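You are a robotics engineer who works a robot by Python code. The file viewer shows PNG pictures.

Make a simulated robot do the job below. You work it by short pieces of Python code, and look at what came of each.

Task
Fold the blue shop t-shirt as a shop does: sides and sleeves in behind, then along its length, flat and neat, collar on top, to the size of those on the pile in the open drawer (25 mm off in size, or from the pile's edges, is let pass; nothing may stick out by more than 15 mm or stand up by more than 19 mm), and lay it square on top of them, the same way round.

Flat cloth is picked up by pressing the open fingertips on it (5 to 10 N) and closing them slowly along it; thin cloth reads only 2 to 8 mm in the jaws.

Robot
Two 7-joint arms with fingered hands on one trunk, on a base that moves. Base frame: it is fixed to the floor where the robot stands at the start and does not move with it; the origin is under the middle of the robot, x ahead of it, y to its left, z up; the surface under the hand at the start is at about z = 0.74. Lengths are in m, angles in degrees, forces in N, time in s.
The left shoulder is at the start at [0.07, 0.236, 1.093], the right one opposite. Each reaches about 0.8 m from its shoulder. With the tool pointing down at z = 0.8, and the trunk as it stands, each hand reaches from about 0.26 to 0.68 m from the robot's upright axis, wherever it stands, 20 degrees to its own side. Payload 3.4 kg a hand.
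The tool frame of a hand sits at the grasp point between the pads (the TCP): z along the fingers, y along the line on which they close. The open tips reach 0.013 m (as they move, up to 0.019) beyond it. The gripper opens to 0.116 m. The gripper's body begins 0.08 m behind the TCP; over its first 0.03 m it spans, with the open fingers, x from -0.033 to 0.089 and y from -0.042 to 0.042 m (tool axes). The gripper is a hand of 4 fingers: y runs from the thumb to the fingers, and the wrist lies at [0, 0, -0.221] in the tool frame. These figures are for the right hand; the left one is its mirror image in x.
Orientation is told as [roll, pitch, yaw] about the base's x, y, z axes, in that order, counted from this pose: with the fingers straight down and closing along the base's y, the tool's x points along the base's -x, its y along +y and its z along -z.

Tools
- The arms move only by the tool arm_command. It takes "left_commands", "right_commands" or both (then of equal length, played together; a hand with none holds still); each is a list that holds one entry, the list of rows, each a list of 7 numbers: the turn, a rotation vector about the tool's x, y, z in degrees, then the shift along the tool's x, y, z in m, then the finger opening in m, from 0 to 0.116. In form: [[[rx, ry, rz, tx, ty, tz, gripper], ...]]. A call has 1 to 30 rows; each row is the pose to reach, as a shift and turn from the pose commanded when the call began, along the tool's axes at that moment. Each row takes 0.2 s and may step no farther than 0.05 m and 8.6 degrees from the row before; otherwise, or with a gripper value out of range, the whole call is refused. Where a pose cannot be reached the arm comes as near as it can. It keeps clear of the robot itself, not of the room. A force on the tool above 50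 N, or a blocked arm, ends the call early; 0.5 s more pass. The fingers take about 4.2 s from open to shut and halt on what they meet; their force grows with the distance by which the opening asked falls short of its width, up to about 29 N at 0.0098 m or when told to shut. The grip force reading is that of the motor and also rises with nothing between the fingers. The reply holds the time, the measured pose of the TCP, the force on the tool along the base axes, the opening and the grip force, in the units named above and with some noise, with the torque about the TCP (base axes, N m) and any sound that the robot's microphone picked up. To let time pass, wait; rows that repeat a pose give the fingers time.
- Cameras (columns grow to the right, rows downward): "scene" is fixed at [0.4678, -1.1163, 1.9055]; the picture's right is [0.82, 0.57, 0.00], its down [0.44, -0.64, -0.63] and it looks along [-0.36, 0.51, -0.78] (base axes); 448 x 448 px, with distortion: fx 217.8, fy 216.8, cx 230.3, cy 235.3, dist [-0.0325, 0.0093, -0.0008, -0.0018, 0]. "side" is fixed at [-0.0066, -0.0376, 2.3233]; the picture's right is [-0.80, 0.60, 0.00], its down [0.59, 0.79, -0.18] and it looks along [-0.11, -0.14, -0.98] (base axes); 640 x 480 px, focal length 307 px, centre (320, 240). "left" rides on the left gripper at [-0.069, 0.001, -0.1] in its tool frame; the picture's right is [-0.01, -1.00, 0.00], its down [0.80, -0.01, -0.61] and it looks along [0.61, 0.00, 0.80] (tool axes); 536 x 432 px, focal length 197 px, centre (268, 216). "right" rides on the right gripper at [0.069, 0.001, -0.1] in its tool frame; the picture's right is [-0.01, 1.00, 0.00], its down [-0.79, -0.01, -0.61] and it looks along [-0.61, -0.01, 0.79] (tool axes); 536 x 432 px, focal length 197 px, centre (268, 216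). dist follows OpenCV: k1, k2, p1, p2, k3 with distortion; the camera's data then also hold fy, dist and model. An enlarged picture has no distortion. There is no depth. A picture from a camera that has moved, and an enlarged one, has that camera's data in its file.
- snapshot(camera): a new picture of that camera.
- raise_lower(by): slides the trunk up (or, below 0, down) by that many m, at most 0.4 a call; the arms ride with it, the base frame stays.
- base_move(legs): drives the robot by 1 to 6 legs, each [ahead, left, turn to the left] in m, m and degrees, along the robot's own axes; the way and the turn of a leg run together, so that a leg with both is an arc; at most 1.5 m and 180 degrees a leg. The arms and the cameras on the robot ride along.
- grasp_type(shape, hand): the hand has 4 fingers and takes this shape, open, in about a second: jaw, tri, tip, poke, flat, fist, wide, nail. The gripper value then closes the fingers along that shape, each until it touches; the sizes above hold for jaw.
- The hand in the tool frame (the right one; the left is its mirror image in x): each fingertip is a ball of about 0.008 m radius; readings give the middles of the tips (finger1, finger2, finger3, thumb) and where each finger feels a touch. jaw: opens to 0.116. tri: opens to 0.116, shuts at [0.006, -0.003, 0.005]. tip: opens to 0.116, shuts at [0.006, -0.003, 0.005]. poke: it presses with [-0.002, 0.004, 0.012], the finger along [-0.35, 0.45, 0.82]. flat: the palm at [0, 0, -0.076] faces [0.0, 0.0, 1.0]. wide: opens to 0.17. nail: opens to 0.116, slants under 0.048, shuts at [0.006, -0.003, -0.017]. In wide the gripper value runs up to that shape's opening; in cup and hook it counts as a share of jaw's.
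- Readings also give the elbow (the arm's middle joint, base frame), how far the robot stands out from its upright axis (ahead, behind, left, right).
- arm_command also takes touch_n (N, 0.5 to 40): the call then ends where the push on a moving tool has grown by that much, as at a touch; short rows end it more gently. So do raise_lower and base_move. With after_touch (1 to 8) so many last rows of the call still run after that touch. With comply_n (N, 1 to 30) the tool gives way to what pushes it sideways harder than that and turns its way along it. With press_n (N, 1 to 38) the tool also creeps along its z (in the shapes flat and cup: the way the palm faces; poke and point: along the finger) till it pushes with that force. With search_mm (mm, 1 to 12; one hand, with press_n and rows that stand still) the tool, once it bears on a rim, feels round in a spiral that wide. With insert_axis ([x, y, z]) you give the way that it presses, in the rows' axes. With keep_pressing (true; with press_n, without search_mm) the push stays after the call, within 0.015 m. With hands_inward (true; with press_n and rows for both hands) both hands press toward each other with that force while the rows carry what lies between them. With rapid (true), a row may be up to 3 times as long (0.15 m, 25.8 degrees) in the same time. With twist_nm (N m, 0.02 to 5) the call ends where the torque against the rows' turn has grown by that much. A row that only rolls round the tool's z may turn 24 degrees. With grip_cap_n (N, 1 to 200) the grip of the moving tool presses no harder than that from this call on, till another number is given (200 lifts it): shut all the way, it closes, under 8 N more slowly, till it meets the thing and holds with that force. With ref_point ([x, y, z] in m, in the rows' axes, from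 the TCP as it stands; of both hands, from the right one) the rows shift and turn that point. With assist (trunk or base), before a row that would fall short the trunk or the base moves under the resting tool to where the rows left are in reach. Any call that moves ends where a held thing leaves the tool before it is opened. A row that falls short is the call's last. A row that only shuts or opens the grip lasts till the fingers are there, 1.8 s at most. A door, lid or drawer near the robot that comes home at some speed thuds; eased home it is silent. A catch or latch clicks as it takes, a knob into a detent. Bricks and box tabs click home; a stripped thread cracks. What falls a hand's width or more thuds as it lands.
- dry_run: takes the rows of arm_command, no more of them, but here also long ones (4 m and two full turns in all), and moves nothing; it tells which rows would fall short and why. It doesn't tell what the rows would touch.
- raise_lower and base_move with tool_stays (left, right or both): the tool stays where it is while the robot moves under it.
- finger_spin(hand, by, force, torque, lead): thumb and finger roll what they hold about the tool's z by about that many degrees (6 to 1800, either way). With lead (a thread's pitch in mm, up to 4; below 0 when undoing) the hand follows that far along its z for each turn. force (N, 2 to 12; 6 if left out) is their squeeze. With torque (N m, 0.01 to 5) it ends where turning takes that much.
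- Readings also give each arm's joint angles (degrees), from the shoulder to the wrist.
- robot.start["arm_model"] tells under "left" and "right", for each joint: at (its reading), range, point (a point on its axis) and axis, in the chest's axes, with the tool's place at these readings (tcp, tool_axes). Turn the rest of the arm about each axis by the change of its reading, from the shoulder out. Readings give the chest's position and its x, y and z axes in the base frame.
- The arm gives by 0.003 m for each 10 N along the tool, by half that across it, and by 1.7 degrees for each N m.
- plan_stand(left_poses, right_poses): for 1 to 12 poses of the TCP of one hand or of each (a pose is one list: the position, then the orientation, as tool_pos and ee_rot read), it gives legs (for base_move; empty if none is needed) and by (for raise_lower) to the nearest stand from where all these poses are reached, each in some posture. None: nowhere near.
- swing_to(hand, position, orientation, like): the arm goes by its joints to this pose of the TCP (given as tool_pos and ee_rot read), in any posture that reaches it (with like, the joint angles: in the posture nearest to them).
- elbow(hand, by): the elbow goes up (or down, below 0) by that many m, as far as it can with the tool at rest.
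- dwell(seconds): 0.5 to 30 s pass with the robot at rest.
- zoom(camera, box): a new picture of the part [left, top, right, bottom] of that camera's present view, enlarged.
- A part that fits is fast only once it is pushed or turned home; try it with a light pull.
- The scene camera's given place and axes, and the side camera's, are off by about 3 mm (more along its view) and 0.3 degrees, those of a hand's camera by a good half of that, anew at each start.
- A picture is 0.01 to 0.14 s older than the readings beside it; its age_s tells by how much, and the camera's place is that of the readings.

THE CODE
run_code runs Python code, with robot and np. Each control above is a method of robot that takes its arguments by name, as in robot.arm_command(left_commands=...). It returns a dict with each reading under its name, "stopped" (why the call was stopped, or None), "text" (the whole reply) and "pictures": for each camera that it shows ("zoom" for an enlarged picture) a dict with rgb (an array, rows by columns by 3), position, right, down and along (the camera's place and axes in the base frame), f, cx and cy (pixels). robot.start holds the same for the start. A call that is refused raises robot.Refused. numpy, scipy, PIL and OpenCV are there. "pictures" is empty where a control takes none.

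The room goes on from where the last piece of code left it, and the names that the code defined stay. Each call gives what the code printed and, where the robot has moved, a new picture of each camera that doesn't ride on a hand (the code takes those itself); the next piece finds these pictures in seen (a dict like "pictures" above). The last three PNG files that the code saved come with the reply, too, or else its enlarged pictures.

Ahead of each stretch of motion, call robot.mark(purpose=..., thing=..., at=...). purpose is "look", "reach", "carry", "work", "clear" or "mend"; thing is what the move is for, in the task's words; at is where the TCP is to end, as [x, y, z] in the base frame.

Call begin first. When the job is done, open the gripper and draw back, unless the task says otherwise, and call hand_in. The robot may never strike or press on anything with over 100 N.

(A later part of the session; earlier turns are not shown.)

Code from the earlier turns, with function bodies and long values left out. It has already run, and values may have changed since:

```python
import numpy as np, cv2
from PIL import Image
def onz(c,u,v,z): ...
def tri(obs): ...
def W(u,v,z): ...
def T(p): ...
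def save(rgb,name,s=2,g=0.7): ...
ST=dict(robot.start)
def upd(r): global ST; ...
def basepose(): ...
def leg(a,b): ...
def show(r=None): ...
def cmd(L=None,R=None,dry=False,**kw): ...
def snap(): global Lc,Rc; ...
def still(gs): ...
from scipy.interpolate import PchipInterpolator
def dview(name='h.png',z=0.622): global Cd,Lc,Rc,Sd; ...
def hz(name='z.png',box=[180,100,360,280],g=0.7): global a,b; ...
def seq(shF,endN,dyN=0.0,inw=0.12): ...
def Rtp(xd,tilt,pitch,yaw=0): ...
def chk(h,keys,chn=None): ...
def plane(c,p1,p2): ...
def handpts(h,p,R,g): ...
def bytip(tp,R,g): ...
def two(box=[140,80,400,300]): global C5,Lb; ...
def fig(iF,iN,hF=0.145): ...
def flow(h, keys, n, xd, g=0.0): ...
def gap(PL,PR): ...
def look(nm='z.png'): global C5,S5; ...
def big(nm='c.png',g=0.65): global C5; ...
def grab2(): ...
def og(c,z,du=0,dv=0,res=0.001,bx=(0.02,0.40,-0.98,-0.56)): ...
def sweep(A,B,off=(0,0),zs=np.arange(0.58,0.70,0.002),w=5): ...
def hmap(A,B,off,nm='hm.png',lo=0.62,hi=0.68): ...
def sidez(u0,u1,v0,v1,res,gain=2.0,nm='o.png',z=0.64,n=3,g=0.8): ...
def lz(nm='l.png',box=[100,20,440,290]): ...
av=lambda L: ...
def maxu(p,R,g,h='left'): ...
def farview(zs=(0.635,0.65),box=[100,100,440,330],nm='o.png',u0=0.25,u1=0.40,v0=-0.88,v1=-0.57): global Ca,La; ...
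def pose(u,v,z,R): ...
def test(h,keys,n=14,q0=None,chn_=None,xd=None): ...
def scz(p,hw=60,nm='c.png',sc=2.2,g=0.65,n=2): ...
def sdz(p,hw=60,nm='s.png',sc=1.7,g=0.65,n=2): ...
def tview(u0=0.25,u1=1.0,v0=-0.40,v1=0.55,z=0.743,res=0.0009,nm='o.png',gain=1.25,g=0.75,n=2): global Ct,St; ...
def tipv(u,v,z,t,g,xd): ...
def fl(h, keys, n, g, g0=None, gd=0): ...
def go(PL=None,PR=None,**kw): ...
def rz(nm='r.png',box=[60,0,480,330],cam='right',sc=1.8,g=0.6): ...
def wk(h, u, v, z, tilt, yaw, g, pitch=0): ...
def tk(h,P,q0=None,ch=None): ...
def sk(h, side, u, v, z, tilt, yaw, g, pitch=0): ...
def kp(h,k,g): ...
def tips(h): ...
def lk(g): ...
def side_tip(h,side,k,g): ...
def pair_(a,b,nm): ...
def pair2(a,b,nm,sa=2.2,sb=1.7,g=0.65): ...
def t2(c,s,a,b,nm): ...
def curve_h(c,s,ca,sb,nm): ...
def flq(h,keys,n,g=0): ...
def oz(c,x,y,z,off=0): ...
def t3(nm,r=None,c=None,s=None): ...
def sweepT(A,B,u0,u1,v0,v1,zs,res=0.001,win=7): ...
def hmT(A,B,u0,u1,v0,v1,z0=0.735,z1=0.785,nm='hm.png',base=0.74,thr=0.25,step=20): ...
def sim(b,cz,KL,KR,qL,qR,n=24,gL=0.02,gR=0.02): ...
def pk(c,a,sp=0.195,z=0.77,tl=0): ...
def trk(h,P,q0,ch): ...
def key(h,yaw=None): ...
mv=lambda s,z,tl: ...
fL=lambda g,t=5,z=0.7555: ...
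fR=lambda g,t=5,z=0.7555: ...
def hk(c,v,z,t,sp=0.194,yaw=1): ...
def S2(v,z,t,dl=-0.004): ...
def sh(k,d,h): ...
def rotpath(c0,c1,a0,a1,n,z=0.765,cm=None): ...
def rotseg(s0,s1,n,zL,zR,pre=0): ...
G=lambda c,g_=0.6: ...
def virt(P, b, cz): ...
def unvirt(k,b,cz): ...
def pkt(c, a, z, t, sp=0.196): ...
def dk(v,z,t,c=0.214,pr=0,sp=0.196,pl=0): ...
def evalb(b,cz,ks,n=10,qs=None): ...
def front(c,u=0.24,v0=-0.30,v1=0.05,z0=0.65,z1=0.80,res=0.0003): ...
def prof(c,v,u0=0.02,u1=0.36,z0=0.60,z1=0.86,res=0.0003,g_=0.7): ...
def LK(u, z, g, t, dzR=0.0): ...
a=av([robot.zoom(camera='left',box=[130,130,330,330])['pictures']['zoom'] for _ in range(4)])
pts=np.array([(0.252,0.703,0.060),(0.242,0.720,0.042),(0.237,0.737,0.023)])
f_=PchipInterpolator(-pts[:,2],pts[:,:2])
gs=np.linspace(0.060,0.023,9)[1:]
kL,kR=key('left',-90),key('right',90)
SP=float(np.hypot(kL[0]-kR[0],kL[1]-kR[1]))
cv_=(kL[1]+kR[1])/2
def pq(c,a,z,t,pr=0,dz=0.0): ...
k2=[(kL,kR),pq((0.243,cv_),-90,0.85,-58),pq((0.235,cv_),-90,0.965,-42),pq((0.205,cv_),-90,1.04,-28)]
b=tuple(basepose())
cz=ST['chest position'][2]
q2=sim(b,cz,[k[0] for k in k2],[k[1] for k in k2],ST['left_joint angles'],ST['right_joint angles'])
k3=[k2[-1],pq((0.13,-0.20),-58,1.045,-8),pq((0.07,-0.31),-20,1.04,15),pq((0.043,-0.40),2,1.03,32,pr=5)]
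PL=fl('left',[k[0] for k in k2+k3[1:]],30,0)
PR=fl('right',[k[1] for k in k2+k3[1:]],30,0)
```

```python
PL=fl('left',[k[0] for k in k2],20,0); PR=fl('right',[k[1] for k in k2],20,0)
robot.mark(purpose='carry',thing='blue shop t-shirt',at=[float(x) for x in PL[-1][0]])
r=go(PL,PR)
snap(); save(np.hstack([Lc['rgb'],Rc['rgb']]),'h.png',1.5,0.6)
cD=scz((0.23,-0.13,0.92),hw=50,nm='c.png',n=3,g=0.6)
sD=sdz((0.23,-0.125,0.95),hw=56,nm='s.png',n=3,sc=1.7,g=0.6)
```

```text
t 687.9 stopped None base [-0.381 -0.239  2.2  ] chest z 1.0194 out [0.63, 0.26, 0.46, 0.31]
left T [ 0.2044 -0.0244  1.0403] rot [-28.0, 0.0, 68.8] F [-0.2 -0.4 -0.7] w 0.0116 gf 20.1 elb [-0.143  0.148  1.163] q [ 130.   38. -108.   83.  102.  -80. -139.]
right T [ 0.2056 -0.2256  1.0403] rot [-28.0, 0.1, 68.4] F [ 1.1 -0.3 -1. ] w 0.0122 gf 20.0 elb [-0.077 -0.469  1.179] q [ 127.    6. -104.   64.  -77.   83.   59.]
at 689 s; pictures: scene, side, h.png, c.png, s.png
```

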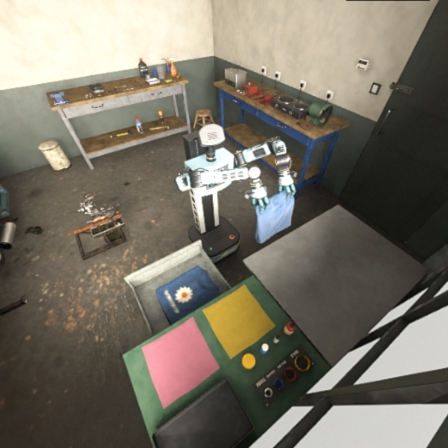

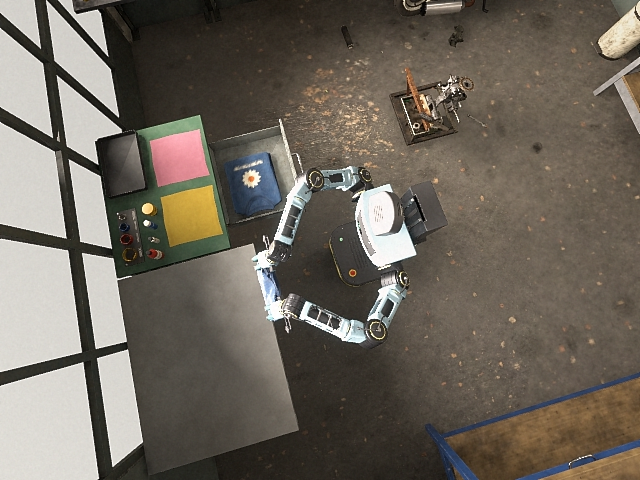

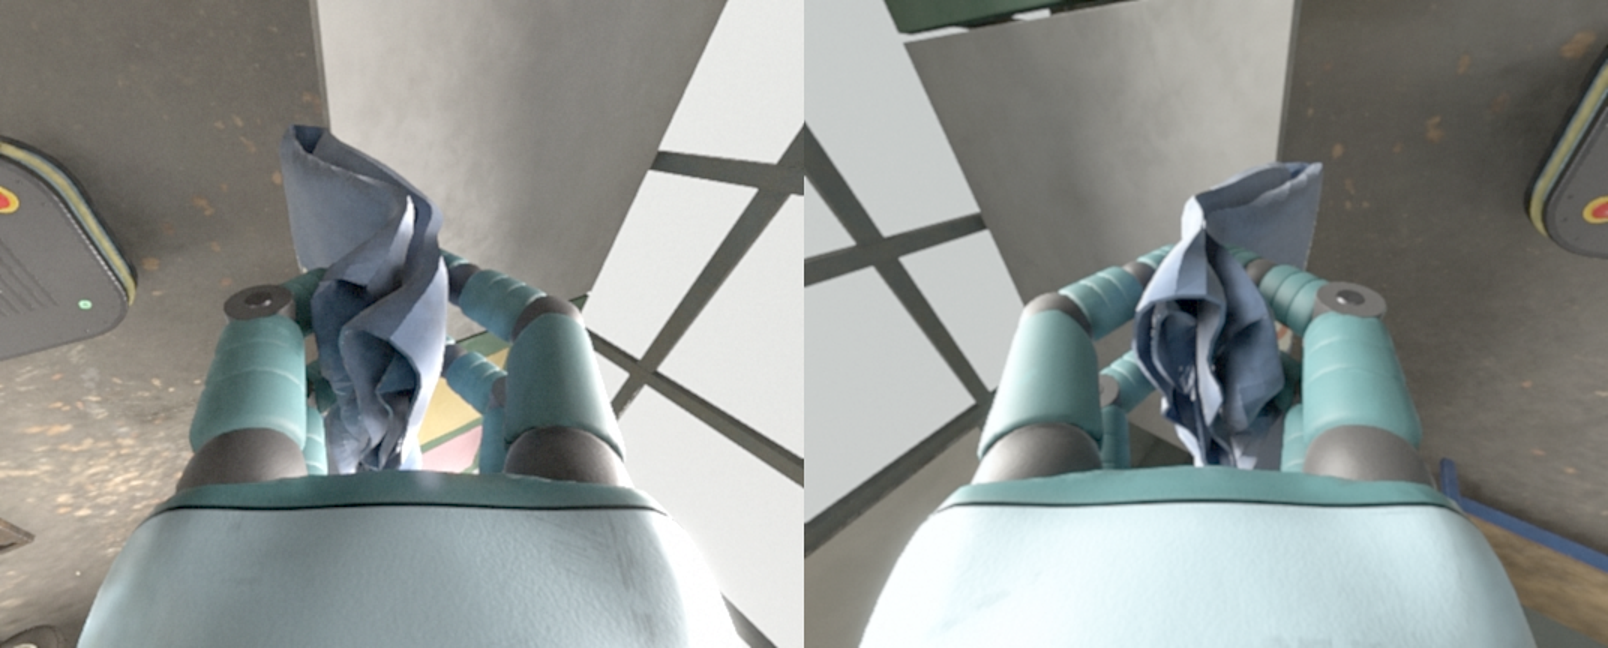

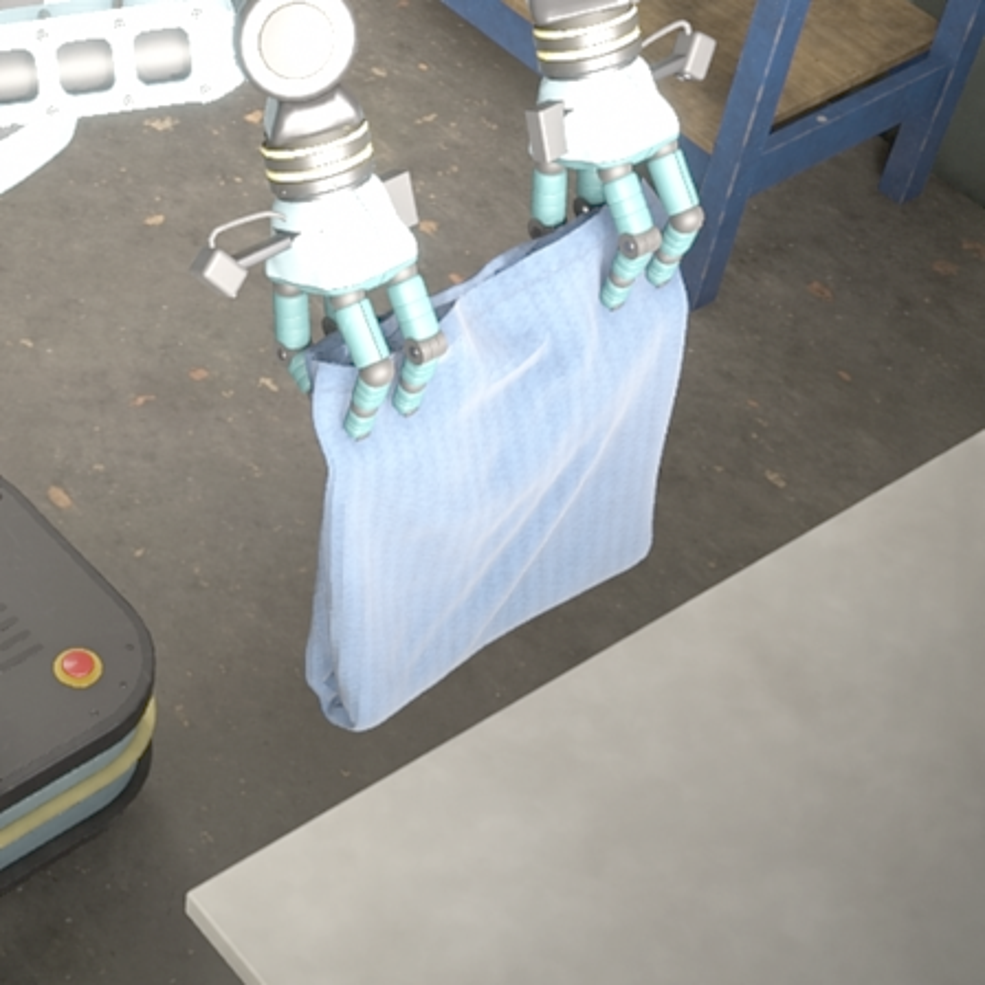

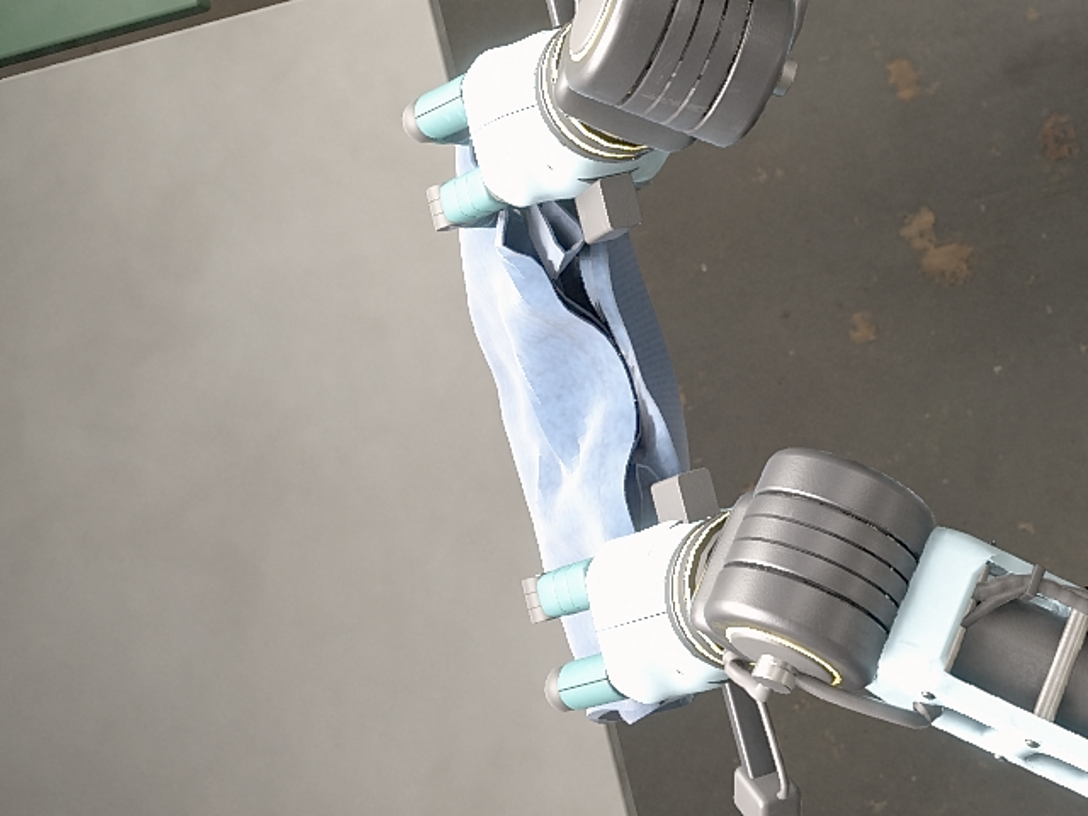

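```python
kL,kR=key('left',-90),key('right',90)
PL=fl('left',[kL]+[k[0] for k in k3[1:]],22,0); PR=fl('right',[kR]+[k[1] for k in k3[1:]],22,0)
robot.mark(purpose='carry',thing='blue shop t-shirt',at=[float(x) for x in PL[-1][0]])
r=go(PL,PR)
snap(); save(np.hstack([Lc['rgb'],Rc['rgb']]),'h.png',1.5,0.6)
cD=scz((0.04,-0.41,0.94),hw=52,nm='c.png',n=3,g=0.7)
sD=sdz((0.04,-0.40,1.0),hw=60,nm='s.png',n=3,sc=1.7,g=0.7)
```

```text
t 694.4 stopped None base [-0.381 -0.239  2.2  ] chest z 1.0197 out [0.6, 0.26, 0.3, 0.34]
left T [-0.0585 -0.4028  1.0289] rot [31.8, 0.1, 160.5] F [ 0.5  0.8 -1.5] w 0.0116 gf 19.9 elb [-0.121  0.014  1.21 ] q [134.   8. -95.  97. 137. -56.  -6.]
right T [ 0.1436 -0.3983  1.029 ] rot [31.6, 4.9, 160.7] F [ 0.2 -1.  -0.8] w 0.0122 gf 20.6 elb [-0.098 -0.495  1.205] q [ 136.   10. -124.   71.  -67.  107.  -46.]
at 696 s; pictures: scene, side, h.png, c.png, s.png
```

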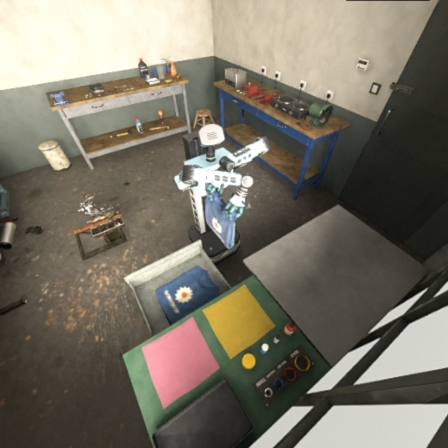

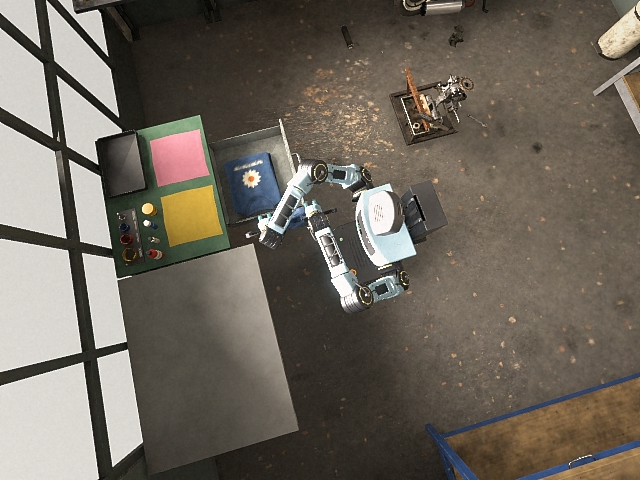

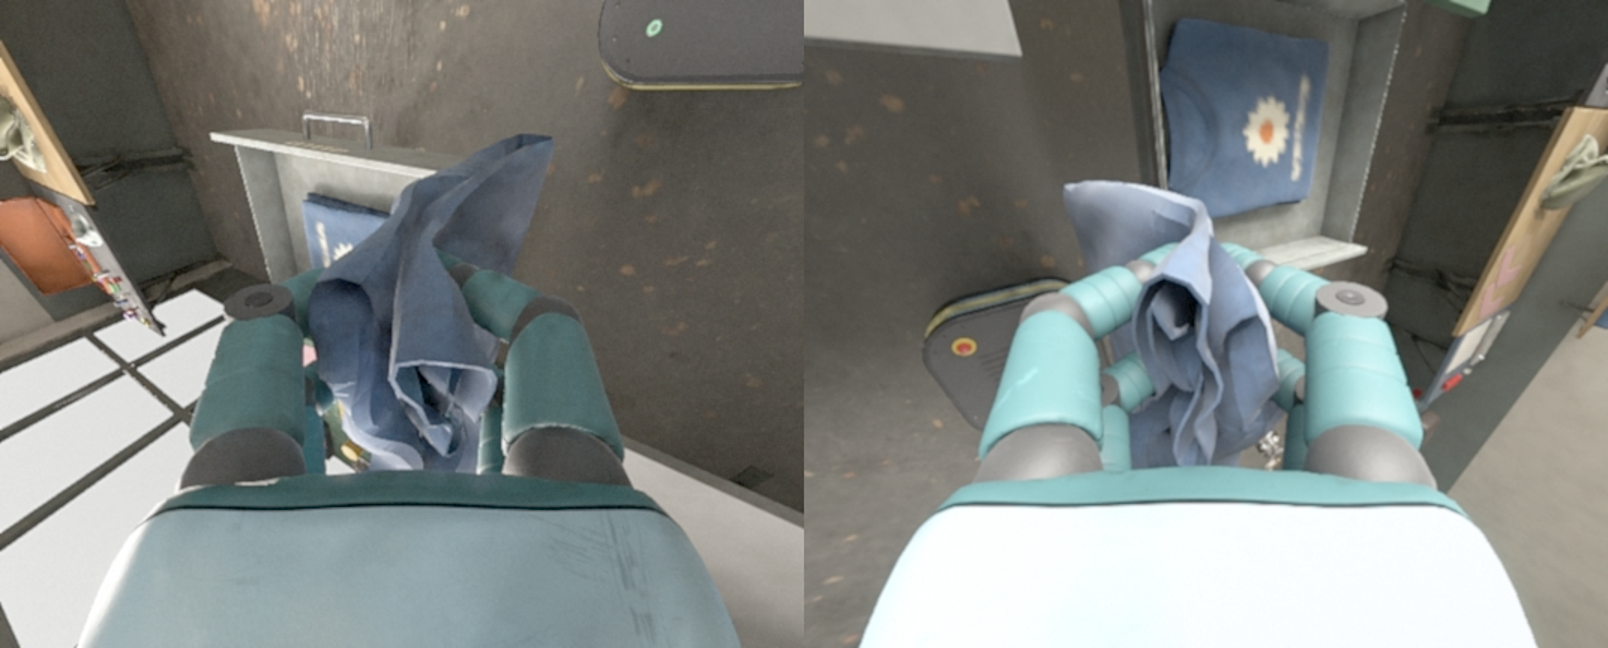

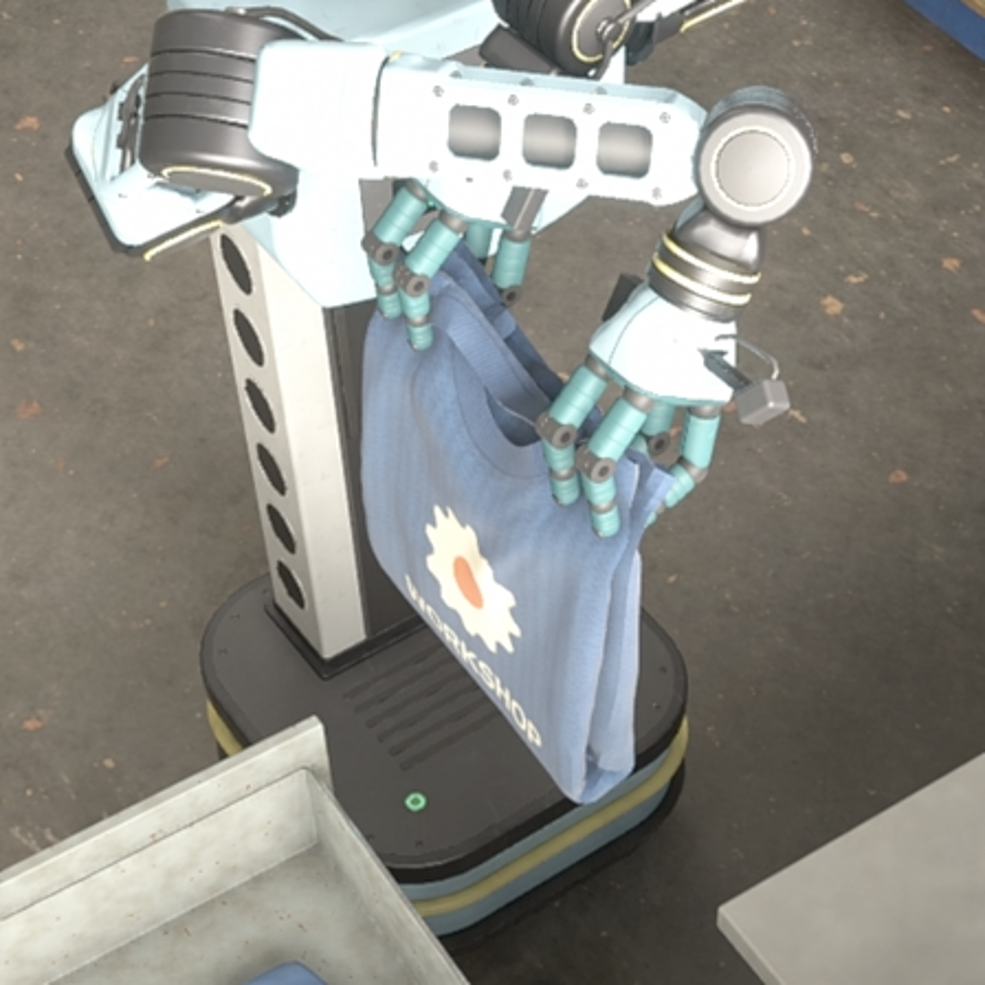

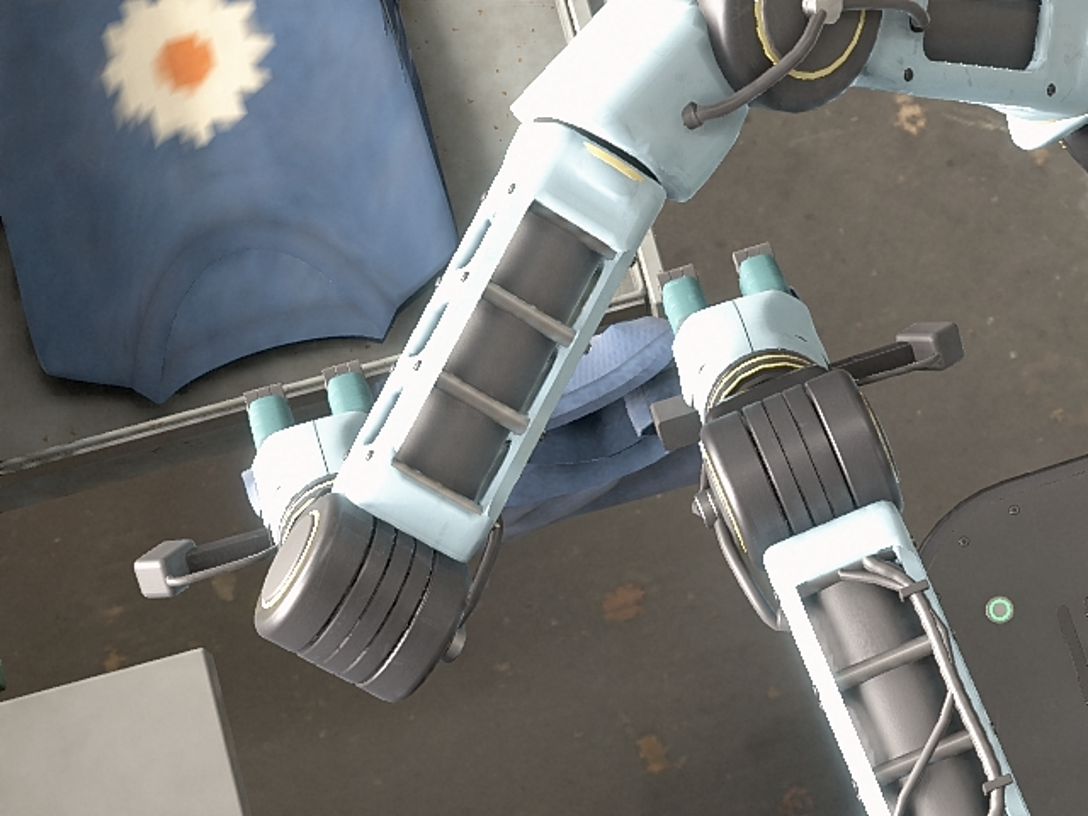

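```python
cD=scz((0.04,-0.41,1.03),hw=28,nm='c.png',n=5,g=0.7)
c2=scz((0.04,-0.41,0.92),hw=48,nm='c2.png',n=4,g=0.7)
Image.fromarray(prof(c2,-0.42,u0=-0.14,u1=0.22,z0=0.72,z1=1.12,res=0.00045,g_=0.8)).save('p.png')
hz('z.png',box=[170,150,370,330],g=0.6)
save(cD['rgb'].astype(np.uint8),'c.png',2.2,0.7)
```

```text
at 702 s; pictures: p.png, z.png, c.png
```

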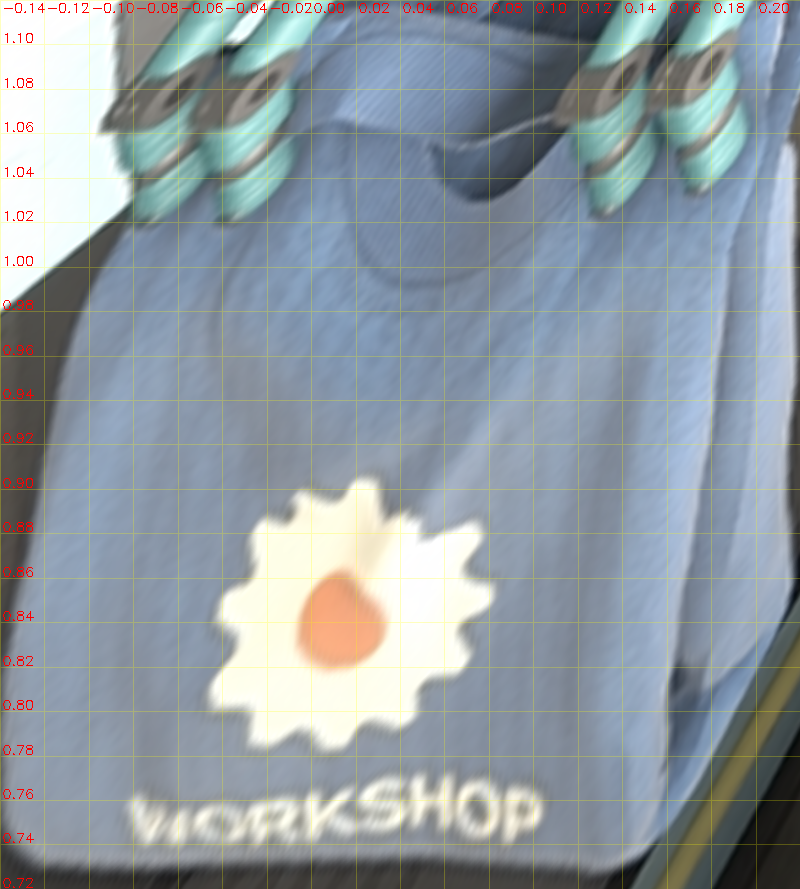

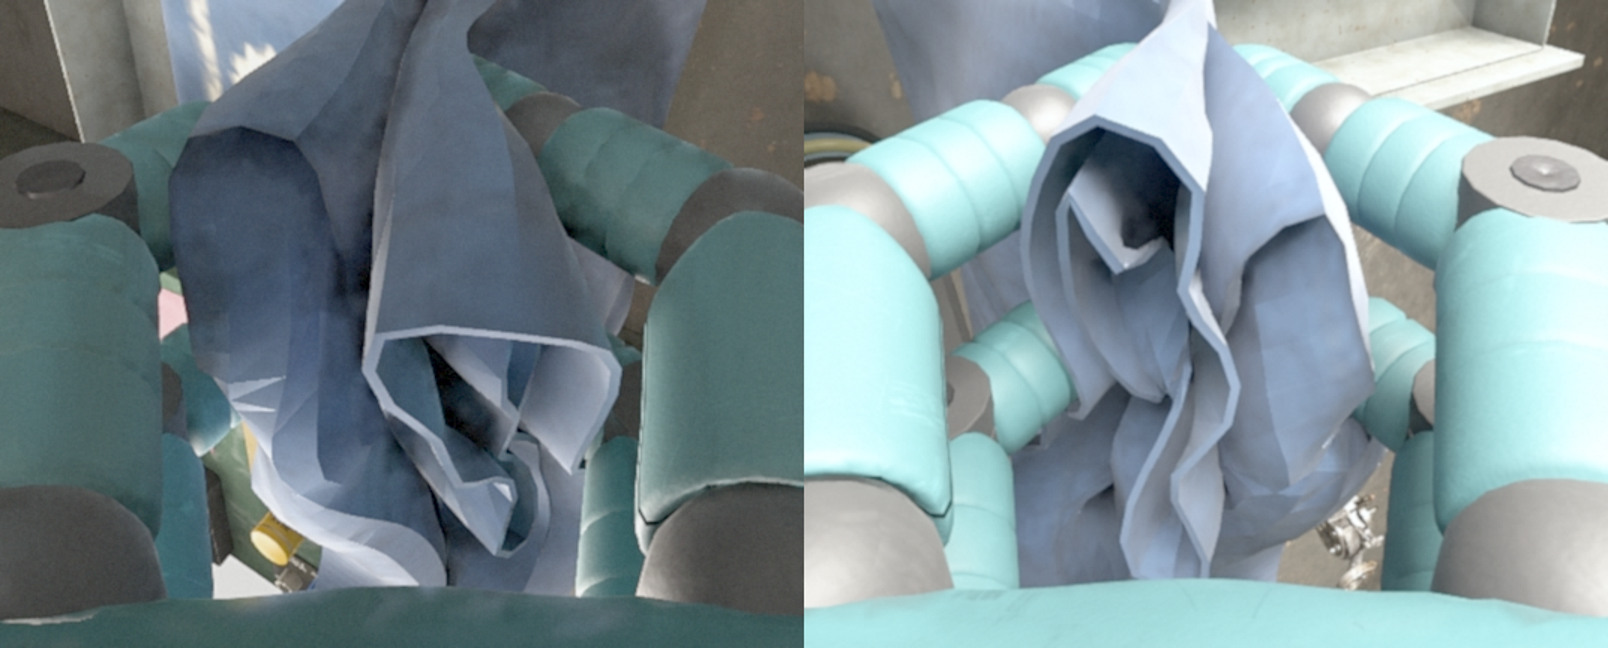

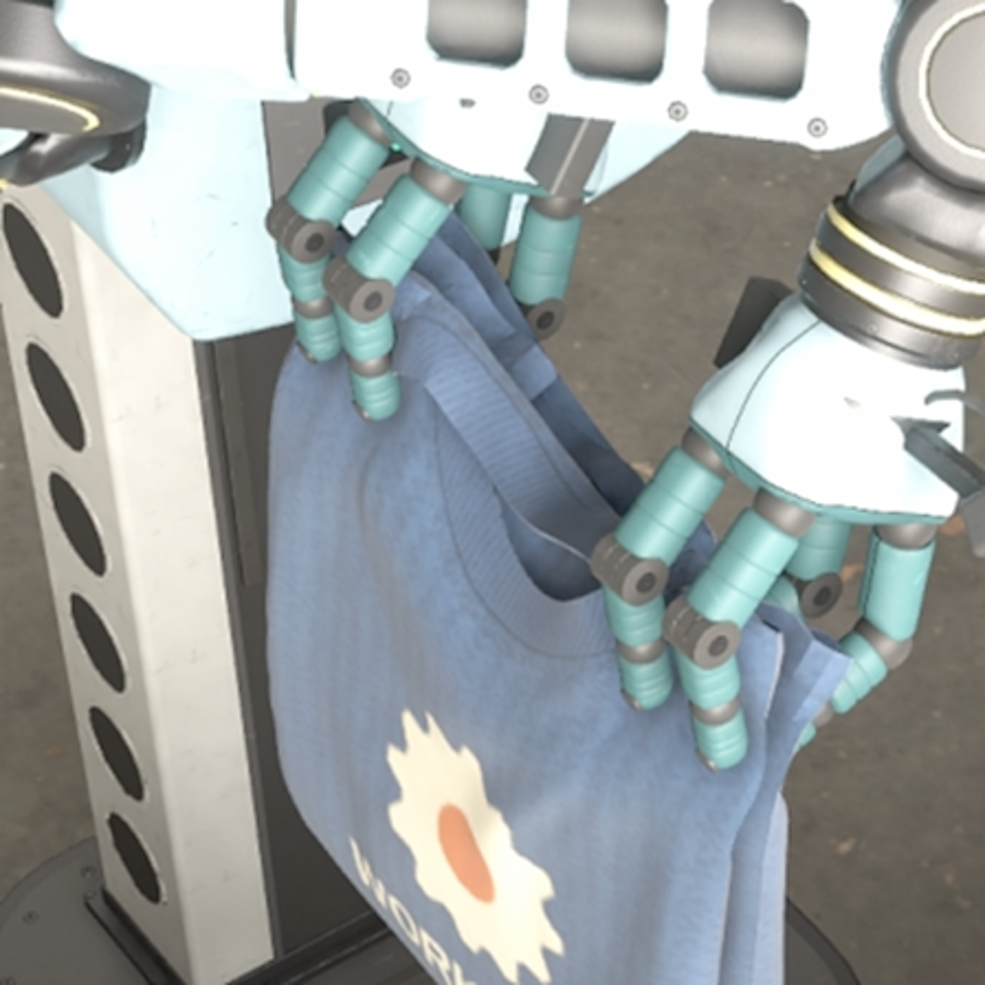

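```python
kL,kR=key('left',0),key('right',180)
def dk(v,z,t,c=0.214,pr=0,pl=0,dv=0.0,dz=0.0):
    return (c-SP/2,v+dv/2,z+dz/2,t,pl,0),(c+SP/2,v-dv/2,z-dz/2,-t,pr,180)
for b in ((-0.21,-0.62,0),(-0.21,-0.65,0),(-0.21,-0.68,0),(-0.21,-0.60,-8)):
  for cz in (1.02,1.07):
    l0=unvirt(kL,b,cz); r0=unvirt(kR,b,cz)
    ksL=[(l0,r0),dk(-0.925,0.97,38,pr=6),dk(-0.925,0.91,40,pr=8),dk(-0.85,0.83,40,pr=12),dk(-0.74,0.73,36,pr=15),dk(-0.672,0.672,34,pr=15),dk(-0.625,0.73,34,pr=15)]
    PL=virt(fl('left',[k[0] for k in ksL],30,0),b,cz); PR=virt(fl('right',[k[1] for k in ksL],30,0),b,cz)
    print(b,cz,cmd(PL,PR,dry=True)['text'].split('left fingertips')[0][:170].replace('\n',' | '))
```

```text
(-0.21, -0.62, 0) 1.02 every row is in reach | 
(-0.21, -0.62, 0) 1.07 every row is in reach | 
(-0.21, -0.65, 0) 1.02 right hand would fall short: row 27, 28, 29, 30 (row 27: the arm would meet the robot's body; short by 0.005 m and 0.0 degrees; no clear posture reaches the last pose fro
(-0.21, -0.65, 0) 1.07 right hand would fall short: row 25, 26, 27, 28, 29, 30 (row 25: the arm would meet the robot's body; short by 0.005 m and 0.0 degrees; no clear posture reaches the last 
(-0.21, -0.68, 0) 1.02 right hand would fall short: row 24, 25, 26, 27, 28, 29, 30 (row 24: the arm would meet the robot's body; short by 0.006 m and 0.0 degrees; no clear posture reaches the l
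(-0.21, -0.68, 0) 1.07 right hand would fall short: row 23, 24, 25, 26, 27, 28, 29, 30 (row 23: the arm would meet the robot's body; short by 0.005 m and 0.0 degrees; no clear posture reaches t
(-0.21, -0.6, -8) 1.02 right hand would fall short: row 26, 27, 28, 29, 30 (row 26: the arm would meet the robot's body; short by 0.005 m and 0.0 degrees; no clear posture reaches the last pose
(-0.21, -0.6, -8) 1.07 right hand would fall short: row 25, 26, 27, 28, 29, 30 (row 25: the arm would meet the robot's body; short by 0.013 m and 0.0 degrees; no clear posture reaches the last
at 702 s; pictures: scene, side
```

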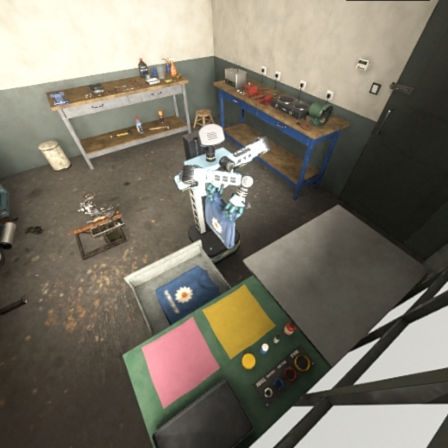

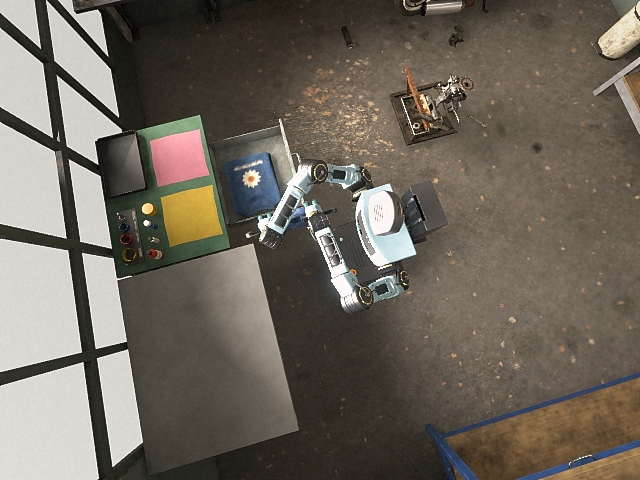

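```python
for b in ((-0.21,-0.58,0),(-0.21,-0.60,2),(-0.21,-0.62,5),(-0.21,-0.57,-3)):
  for cz in (1.02,):
    l0=unvirt(kL,b,cz); r0=unvirt(kR,b,cz)
    ksL=[(l0,r0),dk(-0.925,0.97,40,pr=6),dk(-0.925,0.91,42,pr=8),dk(-0.85,0.83,42,pr=12),dk(-0.74,0.73,42,pr=15),dk(-0.672,0.672,44,pr=15),dk(-0.615,0.73,40,pr=15)]
    PL=virt(fl('left',[k[0] for k in ksL],30,0),b,cz); PR=virt(fl('right',[k[1] for k in ksL],30,0),b,cz)
    print(b,cz,cmd(PL,PR,dry=True)['text'].split('left fingertips')[0][:170].replace('\n',' | '))
dview(z=0.62)
```

```text
(-0.21, -0.58, 0) 1.02 left hand would fall short: row 8, 9 (row 8: the arm would meet the robot's body; short by 0.009 m and 0.0 degrees; another posture of the arm reaches the last pose; with
(-0.21, -0.6, 2) 1.02 every row is in reach | 
(-0.21, -0.62, 5) 1.02 every row is in reach | 
(-0.21, -0.57, -3) 1.02 every row is in reach |
at 702 s; pictures: scene, side, h.png
```

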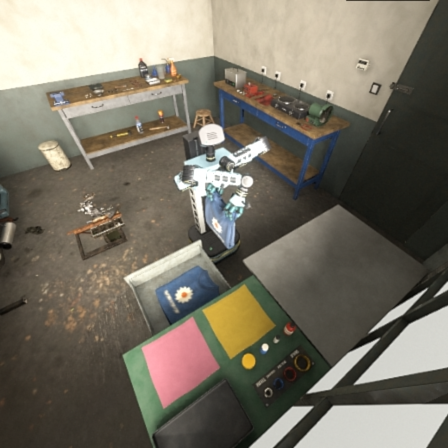

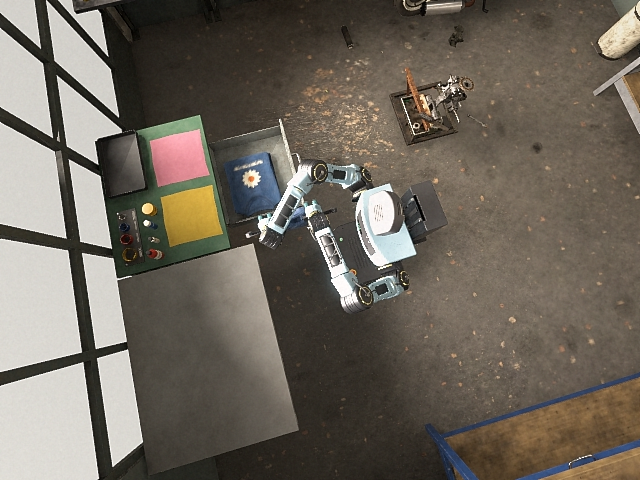

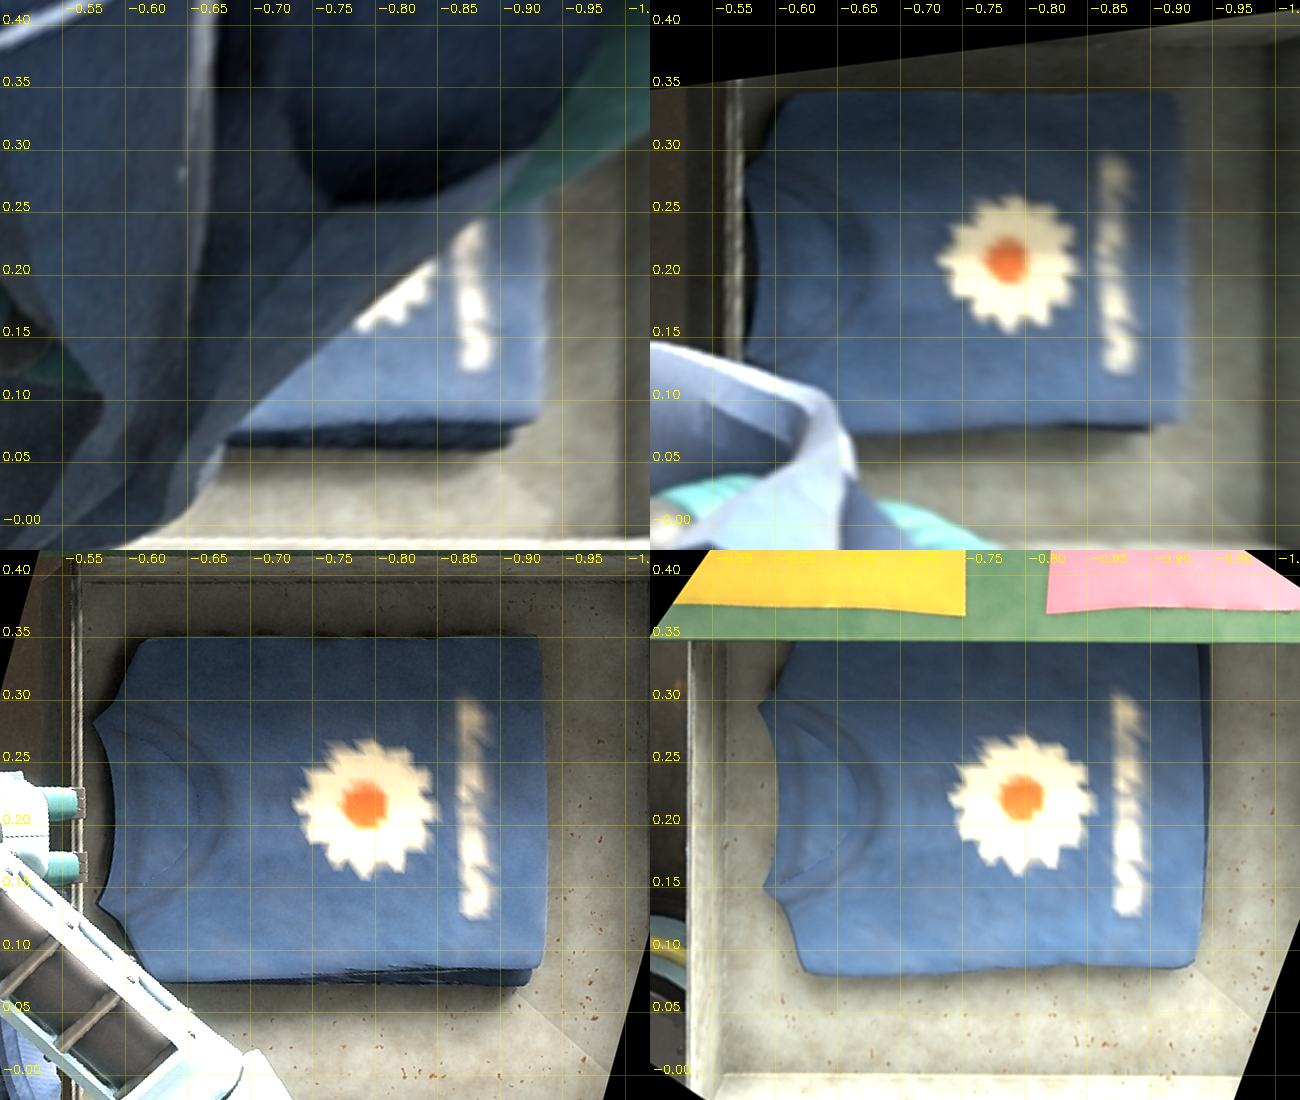

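```python
b=basepose(); lg=leg(b,(-0.21,-0.612,2.2)); print(lg)
robot.mark(purpose='carry',thing='blue shop t-shirt',at=[float(x) for x in W(0.113,-0.776,1.03)])
r=upd(robot.base_move(legs=[lg])); show()
snap(); save(np.hstack([Lc['rgb'],Rc['rgb']]),'h.png',1.5,0.6)
c2=scz((0.21,-0.79,0.88),hw=60,nm='c.png',n=3,g=0.7)
```

```text
[0.1567407282034195, -0.37888175382773204, 8.881784197001252e-16]
t 704.6 stopped None base [-0.207 -0.618  1.9  ] chest z 1.0197 out [0.6, 0.26, 0.31, 0.34]
left T [ 0.1103 -0.7739  1.0297] rot [31.9, 0.2, 160.4] F [ 0.5  1.1 -1.6] w 0.0116 gf 20.2 elb [ 0.049 -0.359  1.21 ] q [134.   8. -95.  97. 137. -56.  -6.]
right T [ 0.3124 -0.7696  1.03  ] rot [31.7, 5.0, 160.7] F [ 0.2 -1.  -0.7] w 0.0122 gf 20.3 elb [ 0.071 -0.868  1.205] q [ 136.   10. -124.   71.  -67.  108.  -46.]
at 706 s; pictures: scene, side, h.png, c.png
```

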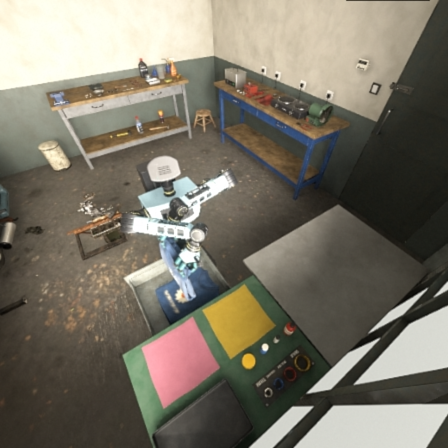

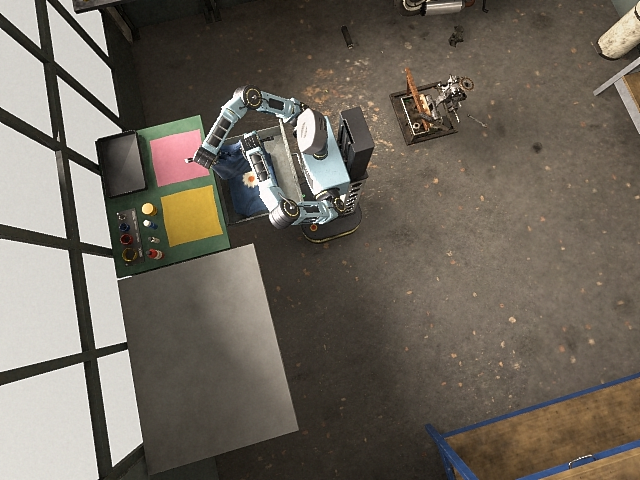

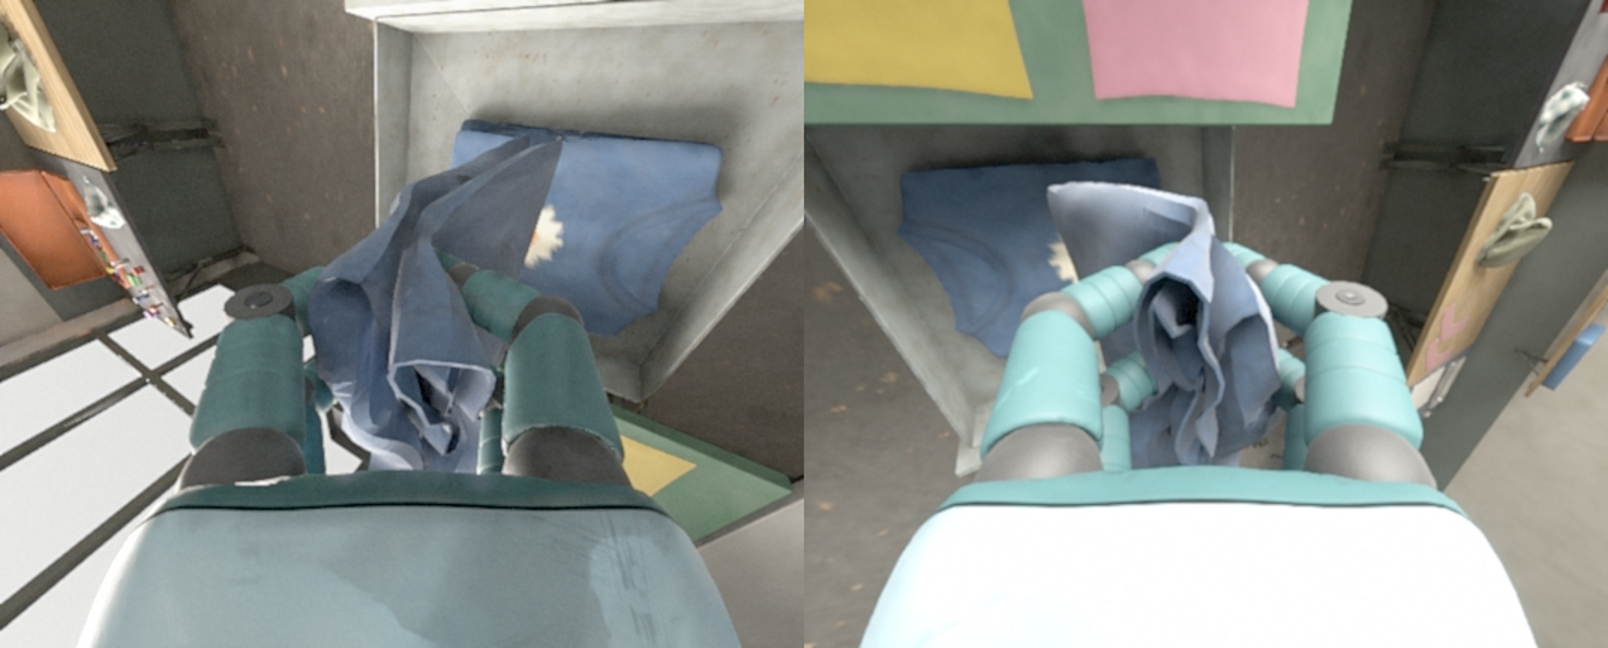

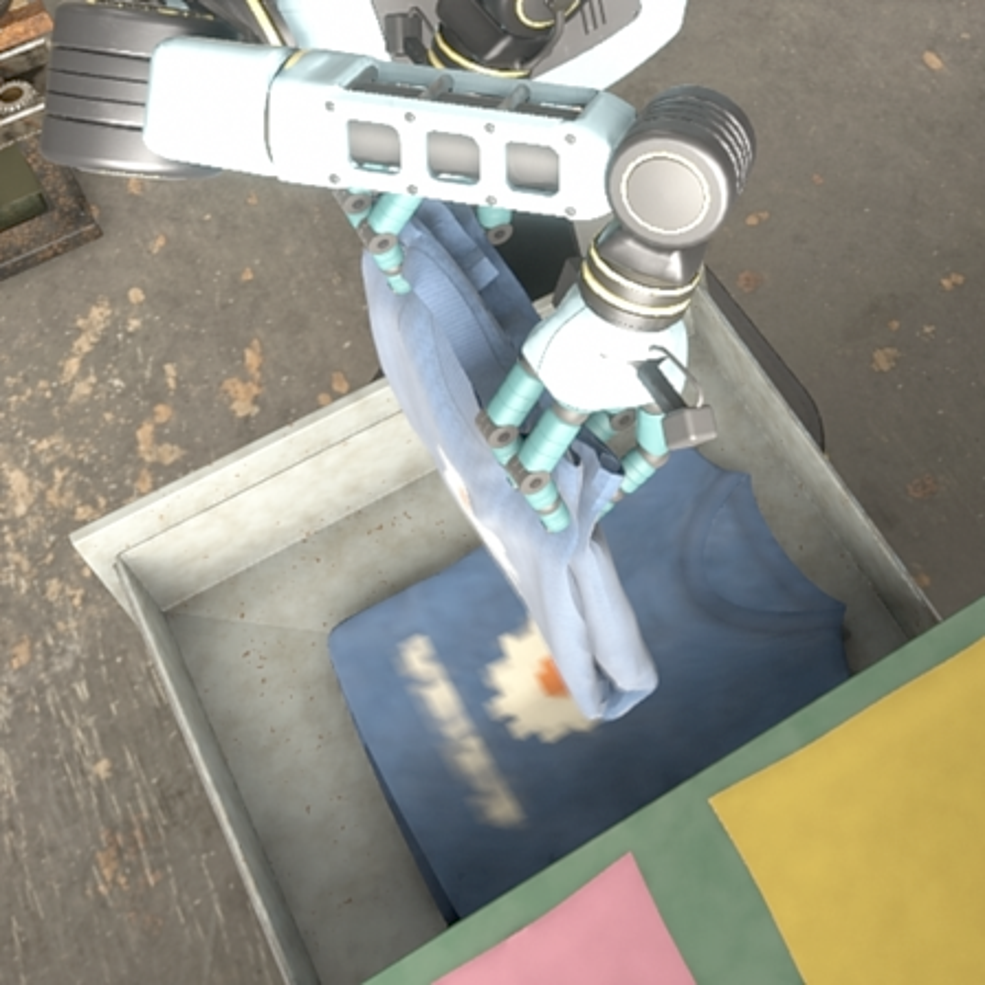

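```python
a=av([robot.zoom(camera='left',box=[310,70,400,140])['pictures']['zoom'] for _ in range(3)]); b=av([robot.zoom(camera='right',box=[145,100,235,170])['pictures']['zoom'] for _ in range(3)])
save(np.hstack([a['rgb'],b['rgb']]).astype(np.uint8),'z.png',1.5,0.6)
sD=sdz((0.21,-0.80,0.8),hw=50,nm='s.png',n=3,sc=2.0,g=0.6)
p,e=tri([(Rc,(1048-804)/1.5,188/1.5),(c2,655/2.2,682/2.2)]); print(np.round(T(p),4),np.round(e,4))
for z in (0.745,0.76,0.775): print(z,np.round(T(onz(Lc,563/1.5,138/1.5,z)),4),np.round(T(onz(Lc,530/1.5,137/1.5,z)),4),np.round(T(onz(Rc,(1048-804)/1.5,188/1.5,z)),4),np.round(T(onz(c2,600/2.2,719/2.2,z)),4))
```

```text
[ 0.3342 -0.7531  0.7685] [0.0034 0.0034]
0.745 [ 0.0723 -0.7688  0.745 ] [ 0.074  -0.7998  0.745 ] [ 0.3335 -0.7523  0.745 ] [ 0.3243 -0.7972  0.745 ]
0.76 [ 0.071 -0.767  0.76 ] [ 0.0727 -0.7967  0.76  ] [ 0.335  -0.7509  0.76  ] [ 0.331  -0.7982  0.76  ]
0.775 [ 0.0697 -0.7652  0.775 ] [ 0.0713 -0.7936  0.775 ] [ 0.3366 -0.7495  0.775 ] [ 0.3377 -0.7991  0.775 ]
at 706 s; pictures: z.png, s.png
```

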